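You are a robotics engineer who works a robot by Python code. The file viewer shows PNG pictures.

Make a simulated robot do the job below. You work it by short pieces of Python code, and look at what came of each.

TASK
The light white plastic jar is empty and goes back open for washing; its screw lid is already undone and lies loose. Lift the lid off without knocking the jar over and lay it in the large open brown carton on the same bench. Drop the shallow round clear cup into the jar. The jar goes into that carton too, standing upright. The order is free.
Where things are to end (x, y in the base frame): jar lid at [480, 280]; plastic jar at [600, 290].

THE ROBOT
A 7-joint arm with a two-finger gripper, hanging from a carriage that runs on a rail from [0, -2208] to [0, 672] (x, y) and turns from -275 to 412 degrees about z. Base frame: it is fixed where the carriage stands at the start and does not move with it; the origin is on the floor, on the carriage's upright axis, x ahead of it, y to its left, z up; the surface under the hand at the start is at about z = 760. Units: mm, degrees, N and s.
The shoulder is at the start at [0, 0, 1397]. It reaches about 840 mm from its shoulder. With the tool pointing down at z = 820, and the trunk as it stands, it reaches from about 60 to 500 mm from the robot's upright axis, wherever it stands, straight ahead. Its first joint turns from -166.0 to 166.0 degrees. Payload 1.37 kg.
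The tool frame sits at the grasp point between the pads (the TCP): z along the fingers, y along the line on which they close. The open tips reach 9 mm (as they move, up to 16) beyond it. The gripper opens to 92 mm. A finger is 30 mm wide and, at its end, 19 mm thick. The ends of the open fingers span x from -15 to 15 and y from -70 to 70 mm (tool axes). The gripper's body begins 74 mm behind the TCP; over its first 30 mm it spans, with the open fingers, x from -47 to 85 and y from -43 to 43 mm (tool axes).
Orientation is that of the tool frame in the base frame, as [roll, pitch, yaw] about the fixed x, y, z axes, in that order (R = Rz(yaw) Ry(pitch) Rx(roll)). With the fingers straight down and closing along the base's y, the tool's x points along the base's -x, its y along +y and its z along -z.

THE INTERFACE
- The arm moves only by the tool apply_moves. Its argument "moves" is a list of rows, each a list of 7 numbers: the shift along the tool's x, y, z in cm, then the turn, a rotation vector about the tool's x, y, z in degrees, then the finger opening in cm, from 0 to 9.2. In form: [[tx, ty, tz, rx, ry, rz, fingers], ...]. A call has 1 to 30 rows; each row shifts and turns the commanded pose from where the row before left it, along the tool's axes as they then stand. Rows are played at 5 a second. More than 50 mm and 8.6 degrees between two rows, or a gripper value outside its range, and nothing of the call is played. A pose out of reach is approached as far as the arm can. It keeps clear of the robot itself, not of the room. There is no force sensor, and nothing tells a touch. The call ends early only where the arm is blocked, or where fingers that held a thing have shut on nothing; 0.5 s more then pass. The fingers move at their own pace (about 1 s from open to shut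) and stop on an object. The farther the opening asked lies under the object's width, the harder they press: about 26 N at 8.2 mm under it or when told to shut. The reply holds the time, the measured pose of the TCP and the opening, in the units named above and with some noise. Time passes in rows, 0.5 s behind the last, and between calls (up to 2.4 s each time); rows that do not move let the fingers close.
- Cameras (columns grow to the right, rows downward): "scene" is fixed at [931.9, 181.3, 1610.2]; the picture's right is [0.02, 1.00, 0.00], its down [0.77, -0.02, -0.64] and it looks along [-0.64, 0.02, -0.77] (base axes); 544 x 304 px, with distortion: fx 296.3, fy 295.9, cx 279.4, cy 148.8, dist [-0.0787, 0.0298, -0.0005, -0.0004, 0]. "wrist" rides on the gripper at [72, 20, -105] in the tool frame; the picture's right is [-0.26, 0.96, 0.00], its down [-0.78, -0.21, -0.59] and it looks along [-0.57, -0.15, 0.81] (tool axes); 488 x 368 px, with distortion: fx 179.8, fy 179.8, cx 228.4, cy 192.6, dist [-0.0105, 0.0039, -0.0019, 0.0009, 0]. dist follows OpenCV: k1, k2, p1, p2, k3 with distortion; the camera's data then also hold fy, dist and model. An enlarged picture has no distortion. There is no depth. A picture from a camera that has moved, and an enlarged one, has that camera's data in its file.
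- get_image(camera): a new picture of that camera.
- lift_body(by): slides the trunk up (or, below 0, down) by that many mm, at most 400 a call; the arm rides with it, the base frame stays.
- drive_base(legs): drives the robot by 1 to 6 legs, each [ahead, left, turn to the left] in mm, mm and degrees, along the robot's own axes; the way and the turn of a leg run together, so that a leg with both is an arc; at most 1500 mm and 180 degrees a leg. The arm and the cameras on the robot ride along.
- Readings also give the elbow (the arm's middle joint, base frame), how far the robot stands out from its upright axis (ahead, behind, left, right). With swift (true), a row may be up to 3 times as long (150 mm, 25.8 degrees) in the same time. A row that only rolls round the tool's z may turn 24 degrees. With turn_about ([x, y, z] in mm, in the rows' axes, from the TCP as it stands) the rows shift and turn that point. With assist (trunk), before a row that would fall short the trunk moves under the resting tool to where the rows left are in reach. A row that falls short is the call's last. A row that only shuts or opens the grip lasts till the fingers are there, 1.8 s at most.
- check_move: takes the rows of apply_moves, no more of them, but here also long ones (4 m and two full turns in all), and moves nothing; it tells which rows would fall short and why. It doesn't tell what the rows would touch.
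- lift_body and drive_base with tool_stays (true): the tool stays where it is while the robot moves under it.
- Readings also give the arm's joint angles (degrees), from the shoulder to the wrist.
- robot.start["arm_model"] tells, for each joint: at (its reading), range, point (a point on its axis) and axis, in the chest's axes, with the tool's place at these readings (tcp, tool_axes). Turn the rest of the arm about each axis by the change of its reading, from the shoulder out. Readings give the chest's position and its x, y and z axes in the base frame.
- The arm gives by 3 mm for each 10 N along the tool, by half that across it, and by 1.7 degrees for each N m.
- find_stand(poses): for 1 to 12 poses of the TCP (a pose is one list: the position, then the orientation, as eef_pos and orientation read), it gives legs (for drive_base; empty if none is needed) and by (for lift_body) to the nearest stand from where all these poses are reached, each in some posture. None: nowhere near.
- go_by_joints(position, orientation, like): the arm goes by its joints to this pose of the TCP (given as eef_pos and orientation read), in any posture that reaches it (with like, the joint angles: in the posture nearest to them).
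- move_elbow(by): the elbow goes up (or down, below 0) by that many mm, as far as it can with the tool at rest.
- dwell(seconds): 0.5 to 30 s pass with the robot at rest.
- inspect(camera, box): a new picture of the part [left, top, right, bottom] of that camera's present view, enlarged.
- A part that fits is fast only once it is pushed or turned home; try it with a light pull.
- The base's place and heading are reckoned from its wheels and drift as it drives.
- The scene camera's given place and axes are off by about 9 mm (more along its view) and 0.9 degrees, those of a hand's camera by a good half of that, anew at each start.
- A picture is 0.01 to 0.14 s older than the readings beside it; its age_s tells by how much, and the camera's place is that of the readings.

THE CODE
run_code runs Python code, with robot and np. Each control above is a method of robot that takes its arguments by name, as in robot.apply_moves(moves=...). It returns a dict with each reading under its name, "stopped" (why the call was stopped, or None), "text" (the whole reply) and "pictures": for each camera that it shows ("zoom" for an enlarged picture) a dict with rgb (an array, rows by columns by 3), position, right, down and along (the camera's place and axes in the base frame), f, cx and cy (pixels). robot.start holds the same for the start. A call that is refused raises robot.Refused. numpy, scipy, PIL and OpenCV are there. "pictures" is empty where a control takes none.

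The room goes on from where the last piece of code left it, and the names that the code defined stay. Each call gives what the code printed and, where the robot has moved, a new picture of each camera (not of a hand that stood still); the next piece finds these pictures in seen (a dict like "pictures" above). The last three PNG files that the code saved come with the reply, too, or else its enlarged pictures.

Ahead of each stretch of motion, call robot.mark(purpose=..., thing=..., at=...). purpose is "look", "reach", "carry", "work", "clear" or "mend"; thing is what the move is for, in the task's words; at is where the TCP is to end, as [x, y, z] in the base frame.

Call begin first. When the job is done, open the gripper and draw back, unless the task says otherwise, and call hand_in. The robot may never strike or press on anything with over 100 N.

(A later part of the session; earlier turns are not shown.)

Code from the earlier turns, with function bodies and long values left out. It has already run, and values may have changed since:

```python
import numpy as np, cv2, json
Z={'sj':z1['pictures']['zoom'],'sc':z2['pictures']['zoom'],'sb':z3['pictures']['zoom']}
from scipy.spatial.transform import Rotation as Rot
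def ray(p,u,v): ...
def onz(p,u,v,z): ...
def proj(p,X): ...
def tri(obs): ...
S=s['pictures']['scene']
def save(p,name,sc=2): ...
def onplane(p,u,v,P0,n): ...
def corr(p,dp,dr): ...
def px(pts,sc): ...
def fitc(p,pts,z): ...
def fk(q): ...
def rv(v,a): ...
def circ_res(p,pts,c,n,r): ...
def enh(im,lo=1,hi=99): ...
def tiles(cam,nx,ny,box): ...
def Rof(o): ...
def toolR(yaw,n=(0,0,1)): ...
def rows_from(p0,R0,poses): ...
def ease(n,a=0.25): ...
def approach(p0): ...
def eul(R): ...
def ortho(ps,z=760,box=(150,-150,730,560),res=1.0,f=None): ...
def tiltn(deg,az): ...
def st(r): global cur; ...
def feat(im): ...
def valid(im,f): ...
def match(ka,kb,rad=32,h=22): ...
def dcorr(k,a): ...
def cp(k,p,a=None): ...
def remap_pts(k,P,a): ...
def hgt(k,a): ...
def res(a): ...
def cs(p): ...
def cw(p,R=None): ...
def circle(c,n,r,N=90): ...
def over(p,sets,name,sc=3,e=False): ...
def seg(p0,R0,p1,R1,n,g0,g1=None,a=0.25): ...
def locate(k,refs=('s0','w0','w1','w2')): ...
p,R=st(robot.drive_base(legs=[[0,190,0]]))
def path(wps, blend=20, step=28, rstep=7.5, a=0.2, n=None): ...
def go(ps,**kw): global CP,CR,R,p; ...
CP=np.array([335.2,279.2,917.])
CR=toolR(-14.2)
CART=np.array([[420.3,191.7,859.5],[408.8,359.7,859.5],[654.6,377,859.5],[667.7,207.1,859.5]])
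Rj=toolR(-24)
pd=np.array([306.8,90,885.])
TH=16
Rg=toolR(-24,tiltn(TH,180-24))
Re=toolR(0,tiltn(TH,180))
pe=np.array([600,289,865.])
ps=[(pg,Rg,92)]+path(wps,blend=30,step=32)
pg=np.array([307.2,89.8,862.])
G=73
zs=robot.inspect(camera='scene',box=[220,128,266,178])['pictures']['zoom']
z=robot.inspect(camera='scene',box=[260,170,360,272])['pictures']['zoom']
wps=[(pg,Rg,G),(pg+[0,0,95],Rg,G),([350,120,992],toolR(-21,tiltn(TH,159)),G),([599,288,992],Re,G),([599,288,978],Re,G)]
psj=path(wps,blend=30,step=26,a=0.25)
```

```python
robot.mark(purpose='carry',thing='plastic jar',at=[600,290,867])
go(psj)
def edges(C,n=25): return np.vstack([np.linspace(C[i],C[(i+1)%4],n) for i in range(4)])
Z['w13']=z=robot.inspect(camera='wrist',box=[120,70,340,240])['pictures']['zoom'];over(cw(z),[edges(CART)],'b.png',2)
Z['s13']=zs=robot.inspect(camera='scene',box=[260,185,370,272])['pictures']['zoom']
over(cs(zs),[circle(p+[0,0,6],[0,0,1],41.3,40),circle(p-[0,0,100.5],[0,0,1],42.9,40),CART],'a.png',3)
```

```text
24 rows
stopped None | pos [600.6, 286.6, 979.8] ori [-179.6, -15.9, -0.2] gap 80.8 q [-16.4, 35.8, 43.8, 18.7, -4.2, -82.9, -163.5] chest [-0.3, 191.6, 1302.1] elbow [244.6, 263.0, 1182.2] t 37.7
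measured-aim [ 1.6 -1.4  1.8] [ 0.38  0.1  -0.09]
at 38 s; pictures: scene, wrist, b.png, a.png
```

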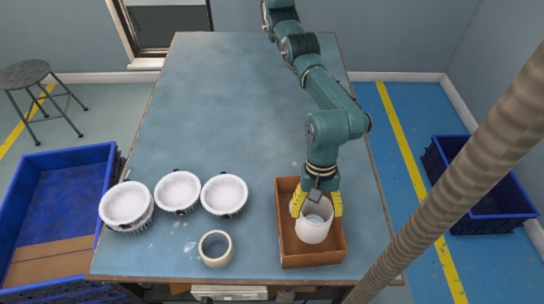

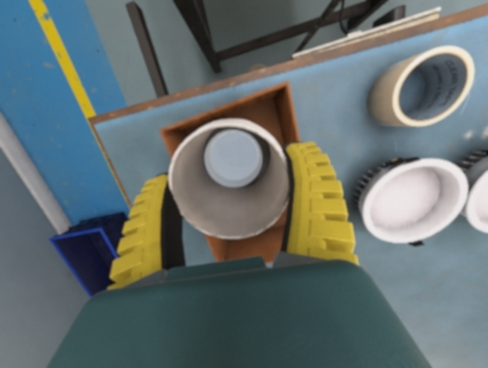

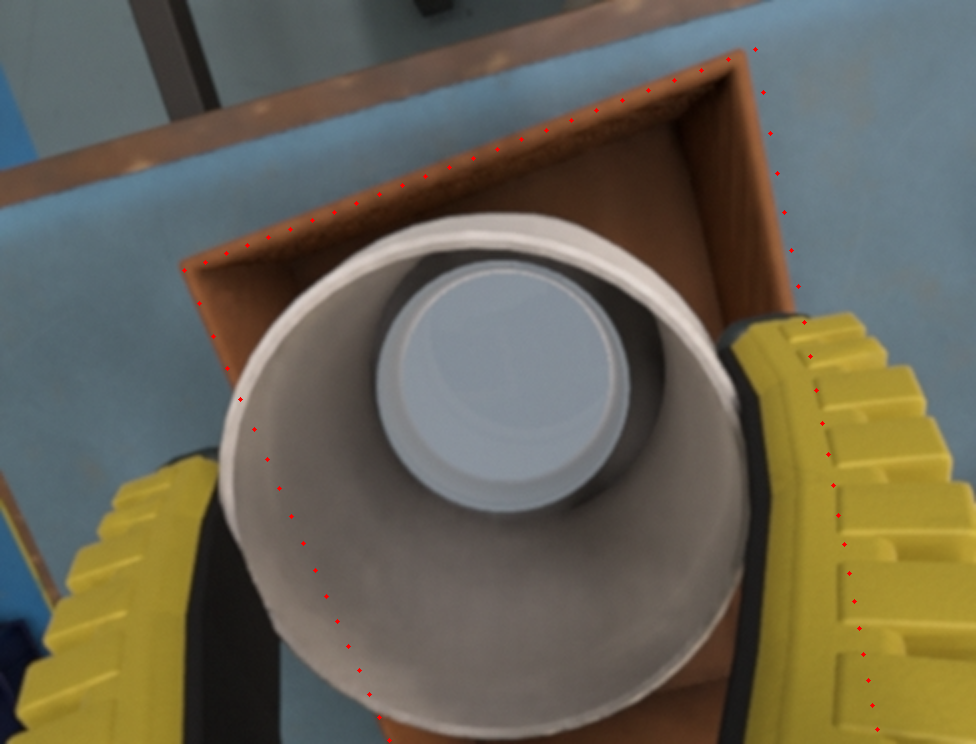

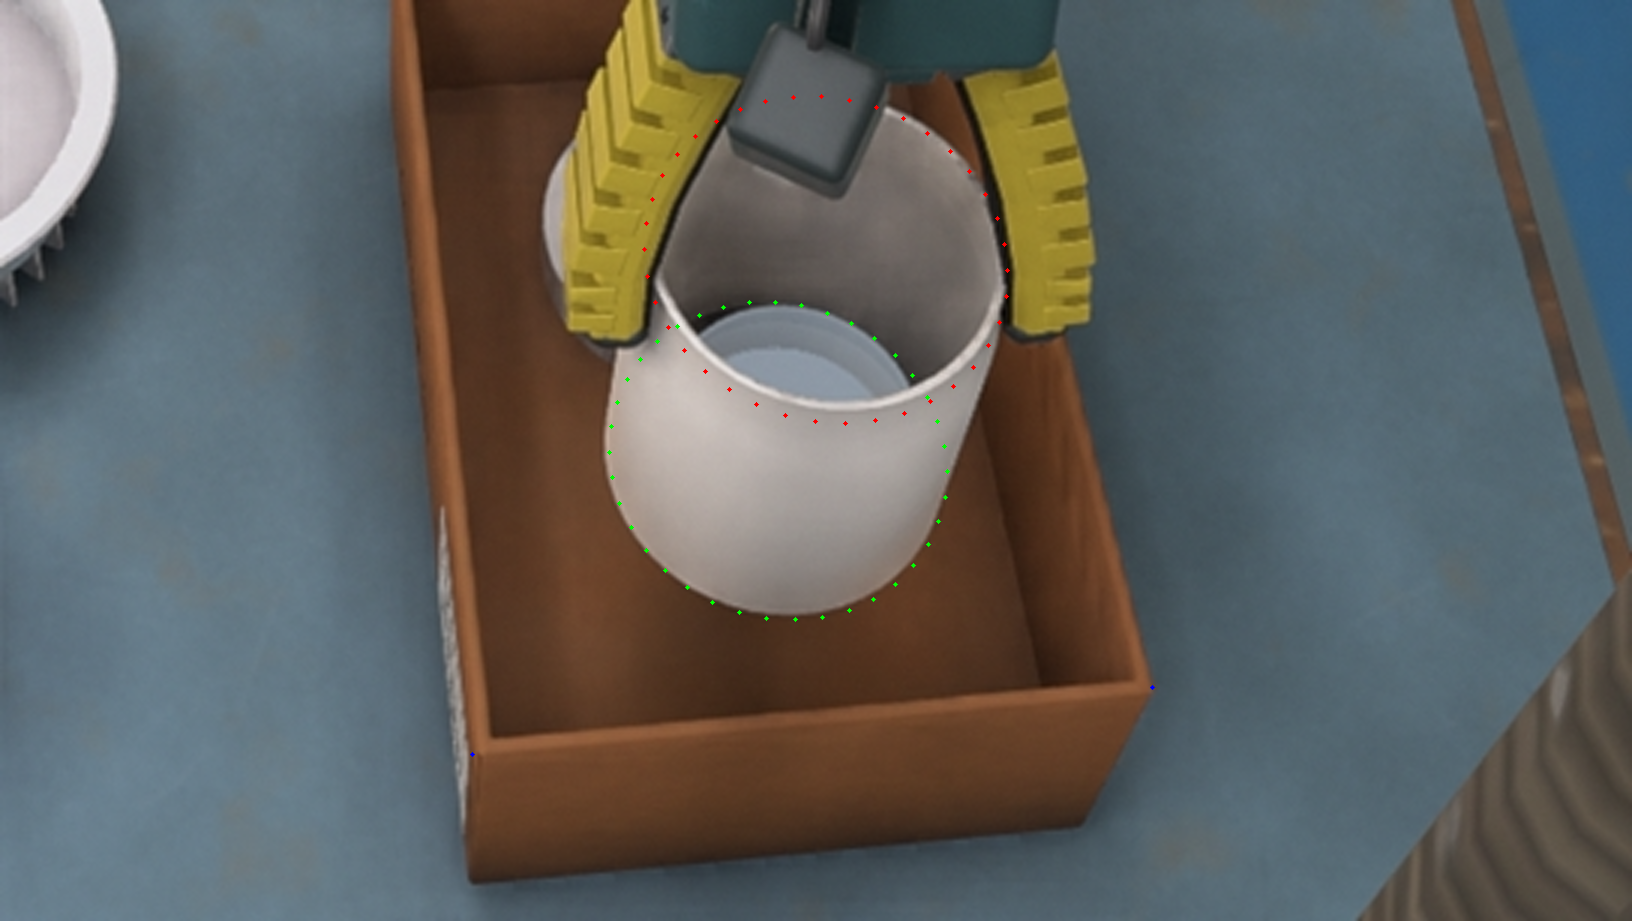

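```python
Rf=Rot.from_rotvec(np.radians([0.6,0.9,0])).as_matrix()@toolR(2,tiltn(TH,182));pe=np.array([600.5,290,865.5])
ps=seg(CP,CR,pe+[0,0,14],Rf,6,G,a=0.25)+[(pe+[0,0,k],Rf,G) for k in (7,2.5,0,0)]
c=robot.check_move(moves=rows_from(CP,CR,ps))['text'];print(c)
if c.startswith('every'):
    go(ps)
    Z['w14']=z=robot.inspect(camera='wrist',box=[120,70,340,240])['pictures']['zoom'];save(z,'b.png',2)
    zs=robot.inspect(camera='scene',box=[260,185,370,272])['pictures']['zoom']
    over(cs(zs),[circle([600,290,872.2],[0,0,1],41.3,40),CART],'a.png',3)
```

```text
every row is in reach
10 rows
stopped None | pos [599.3, 290.6, 865.6] ori [-178.9, -15.5, 1.4] gap 80.8 q [-16.0, 42.0, 24.6, 14.5, -3.0, -65.8, -164.7] chest [-0.4, 191.6, 1302.1] elbow [253.8, 264.1, 1157.6] t 39.9
measured-aim [-1.2  0.6  0.1] [ 0.44 -0.37 -0.31]
at 40 s; pictures: scene, wrist, b.png, a.png
```

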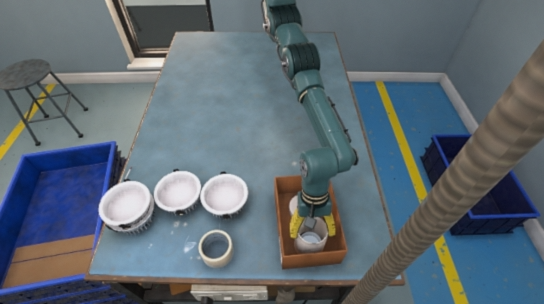

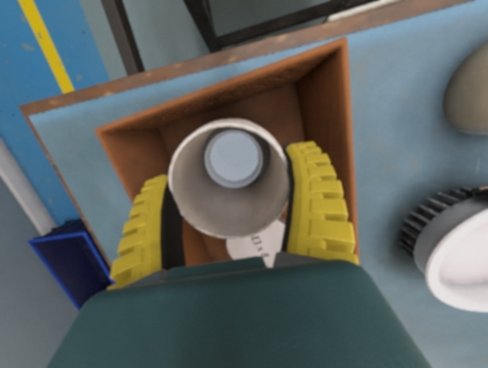

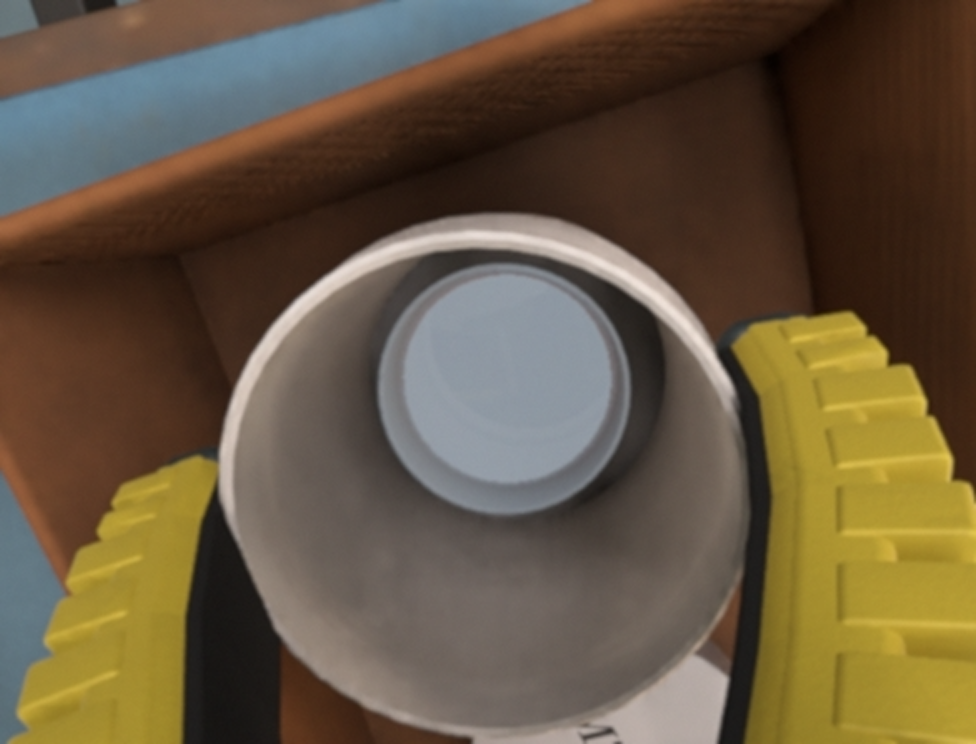

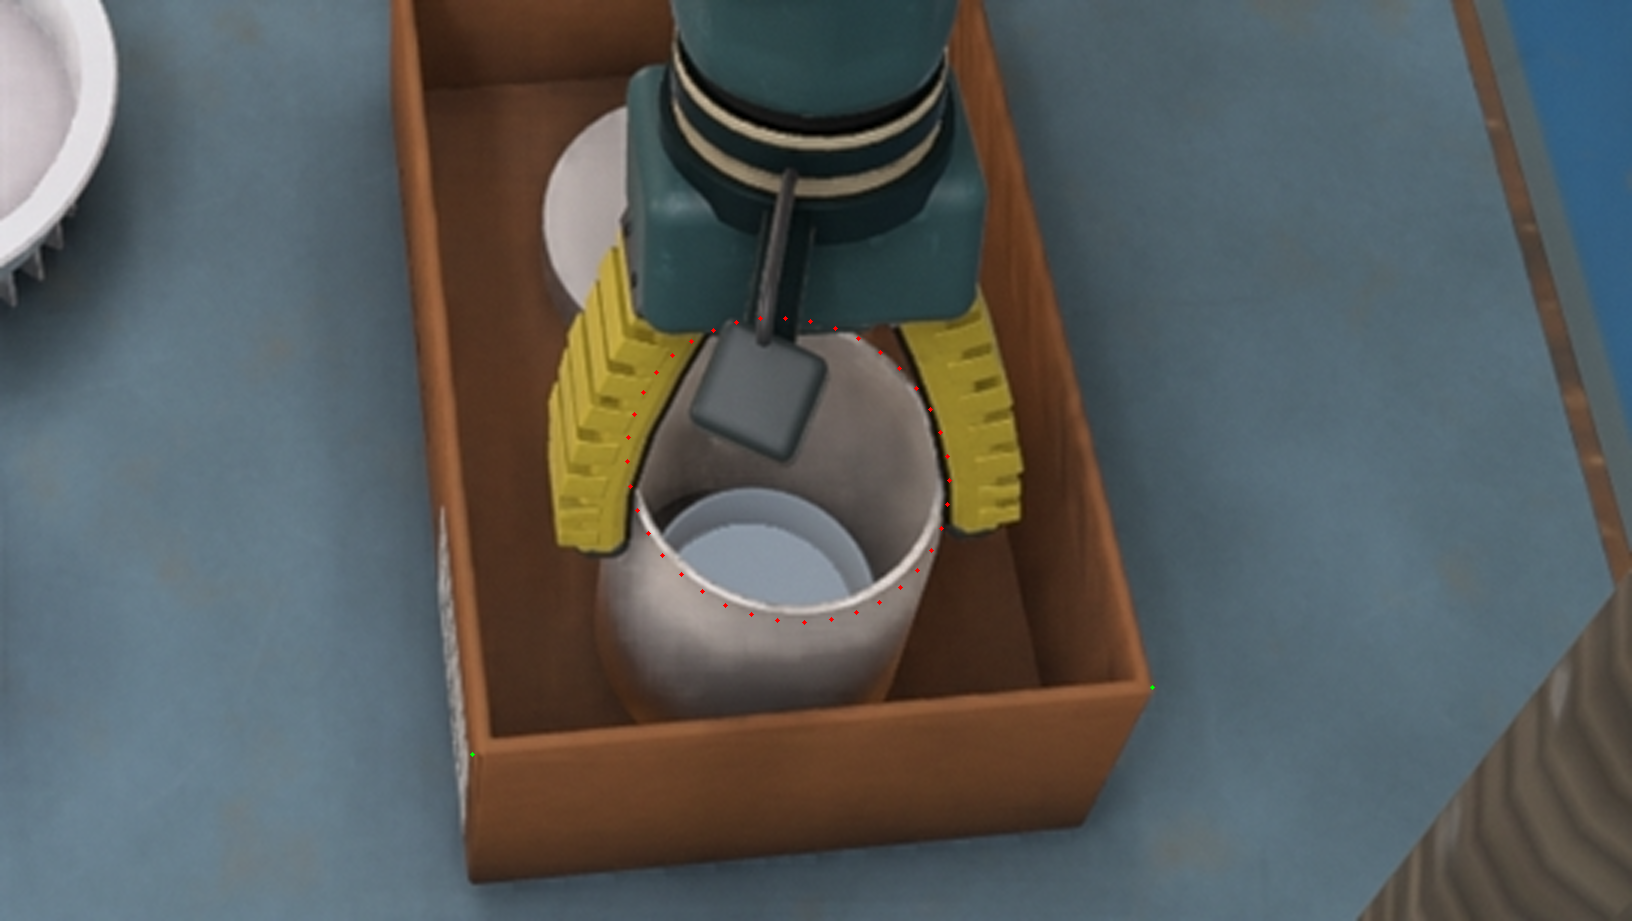

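```python
pr=np.array([545,290,1030.])
ps=[(pe,Rf,92)]+path([(pe,Rf,92),(pe+[-4,0,40],Rf,92),(pr,Rf,92)],step=30,a=0.3)
c=robot.check_move(moves=rows_from(CP,CR,ps))['text'];print(c)
robot.mark(purpose='clear',thing='plastic jar',at=[545,290,1030])
go(ps)
Z['w15']=z=robot.inspect(camera='wrist',box=[140,60,330,240])['pictures']['zoom'];over(cw(z),[circle([600,290,872.2],[0,0,1],41.3,40),circle([480,280,784.5],[0,0,1],44.2,40),CART],'b.png',3)
Z['s15']=zs=robot.inspect(camera='scene',box=[260,170,370,272])['pictures']['zoom']
over(cs(zs),[circle([600,290,872.2],[0,0,1],41.3,40),circle([480,280,784.5],[0,0,1],44.2,40),CART],'a.png',3)
now=robot.get_image(camera='scene')['pictures']['scene']
save(np.clip(np.abs(now['rgb'].astype(float)-S['rgb'])*3,0,255).astype(np.uint8),'c.png',2)
```

```text
every row is in reach
9 rows
stopped None | pos [545.7, 287.9, 1030.5] ori [-178.8, -15.2, 1.3] gap 91.8 q [-17.5, 18.7, 63.0, 30.3, -3.0, -97.1, -164.8] chest [-0.3, 191.6, 1302.1] elbow [199.0, 254.1, 1167.8] t 42.4
measured-aim [ 0.7 -2.1  0.5] [ 0.53 -0.07 -0.38]
at 42 s; pictures: scene, wrist, b.png, a.png, c.png
```

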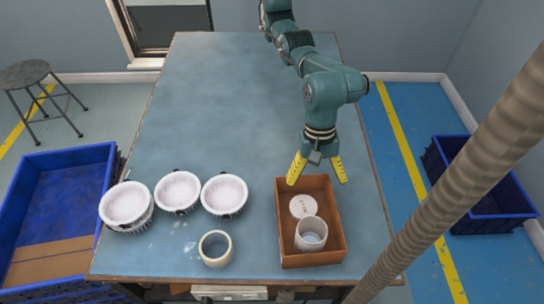

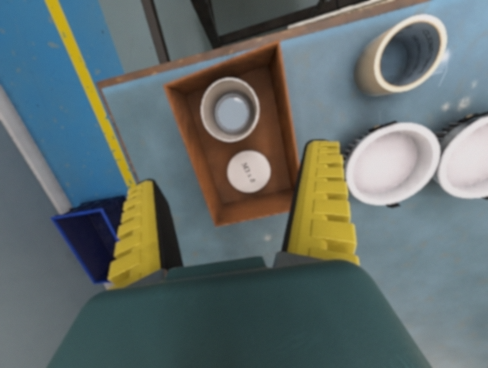

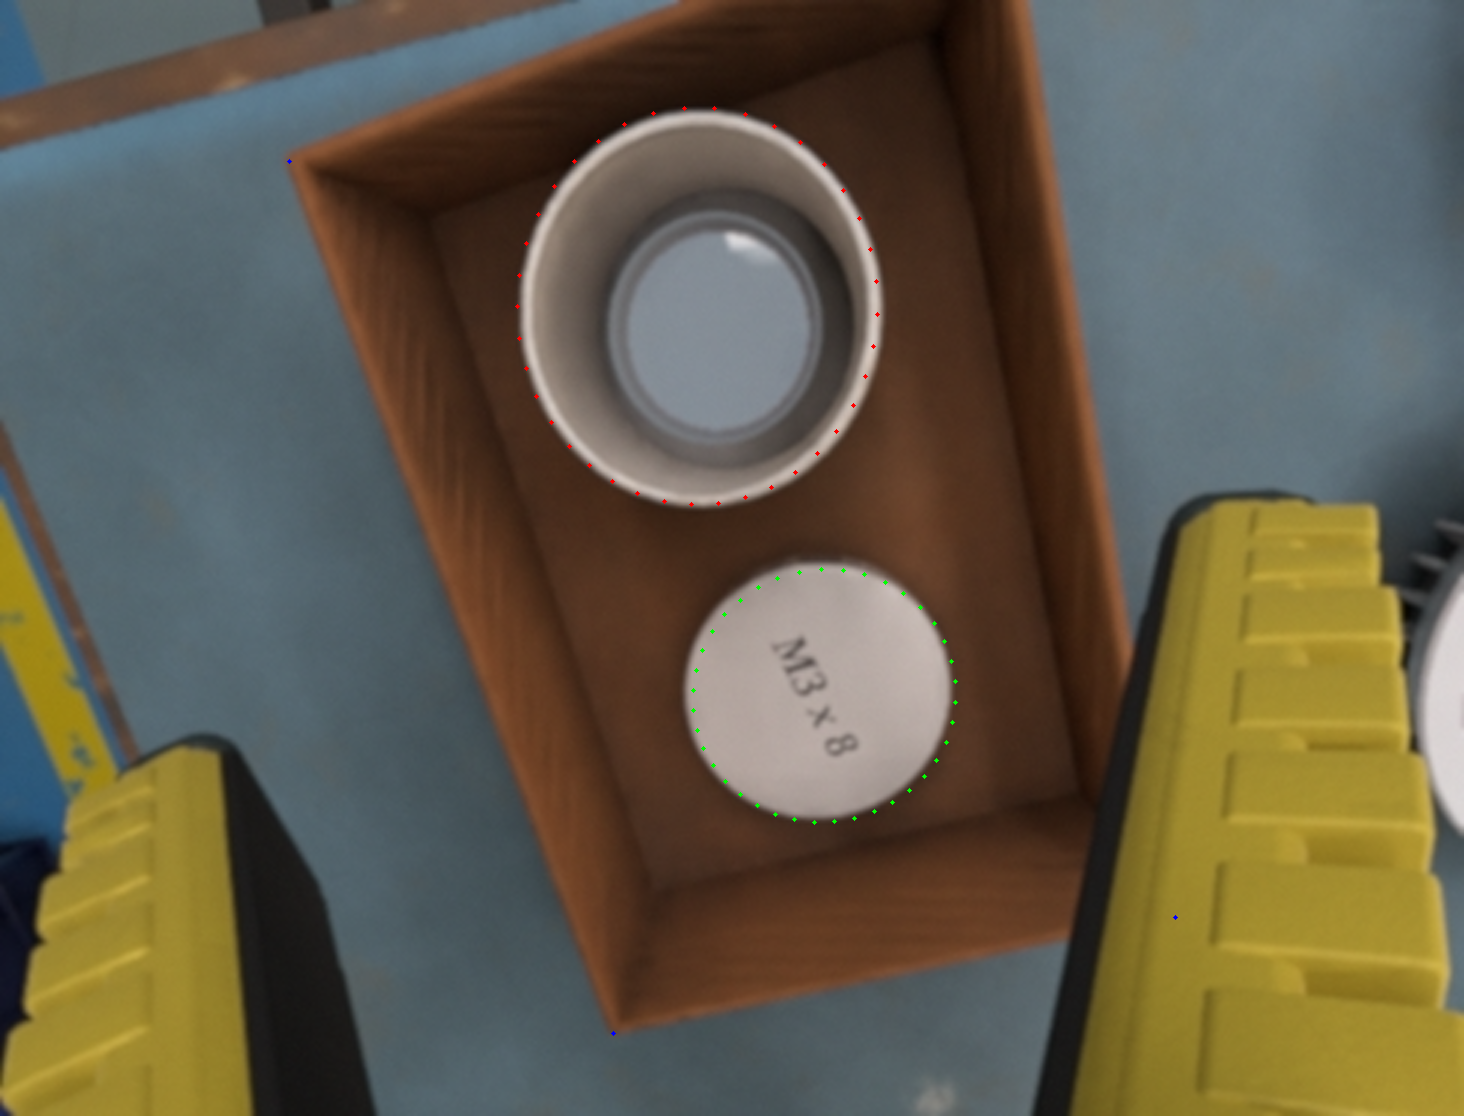

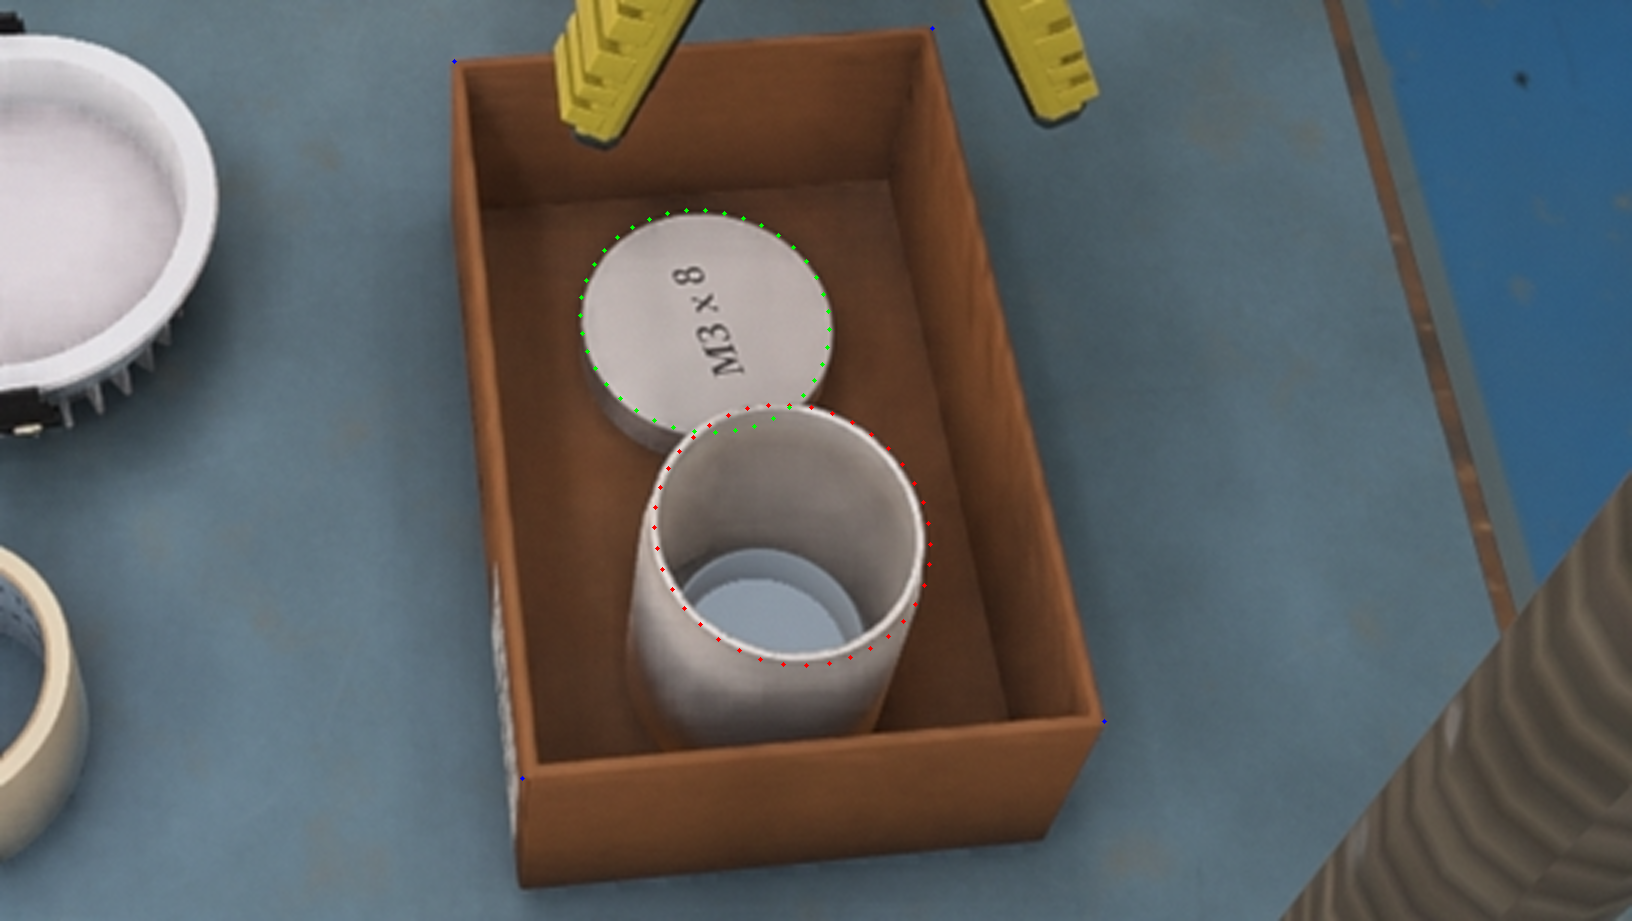

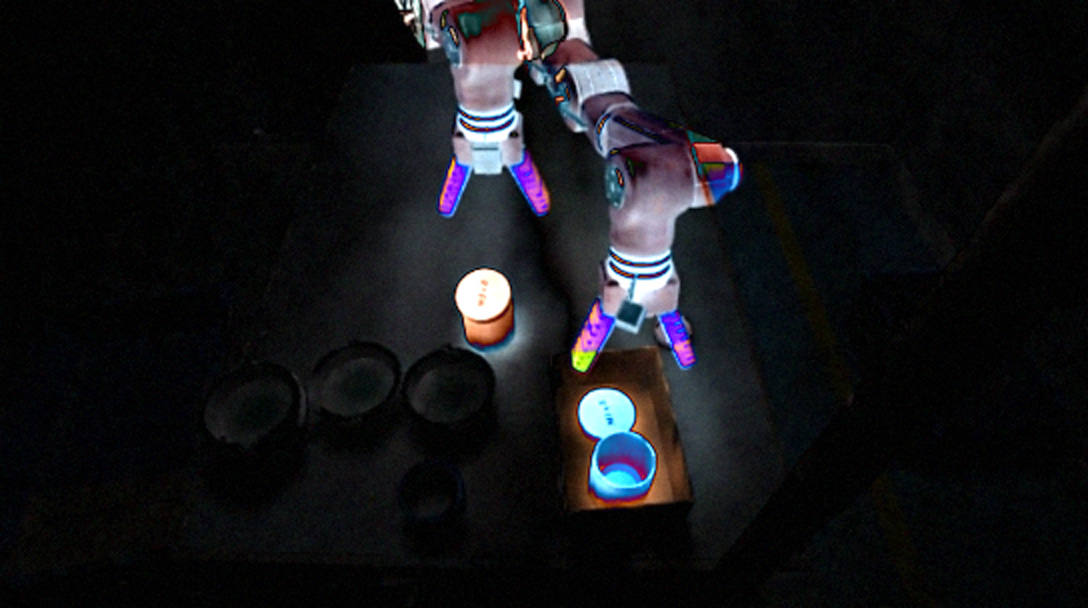

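Request:
hand_in()

```text
Handed in.
```

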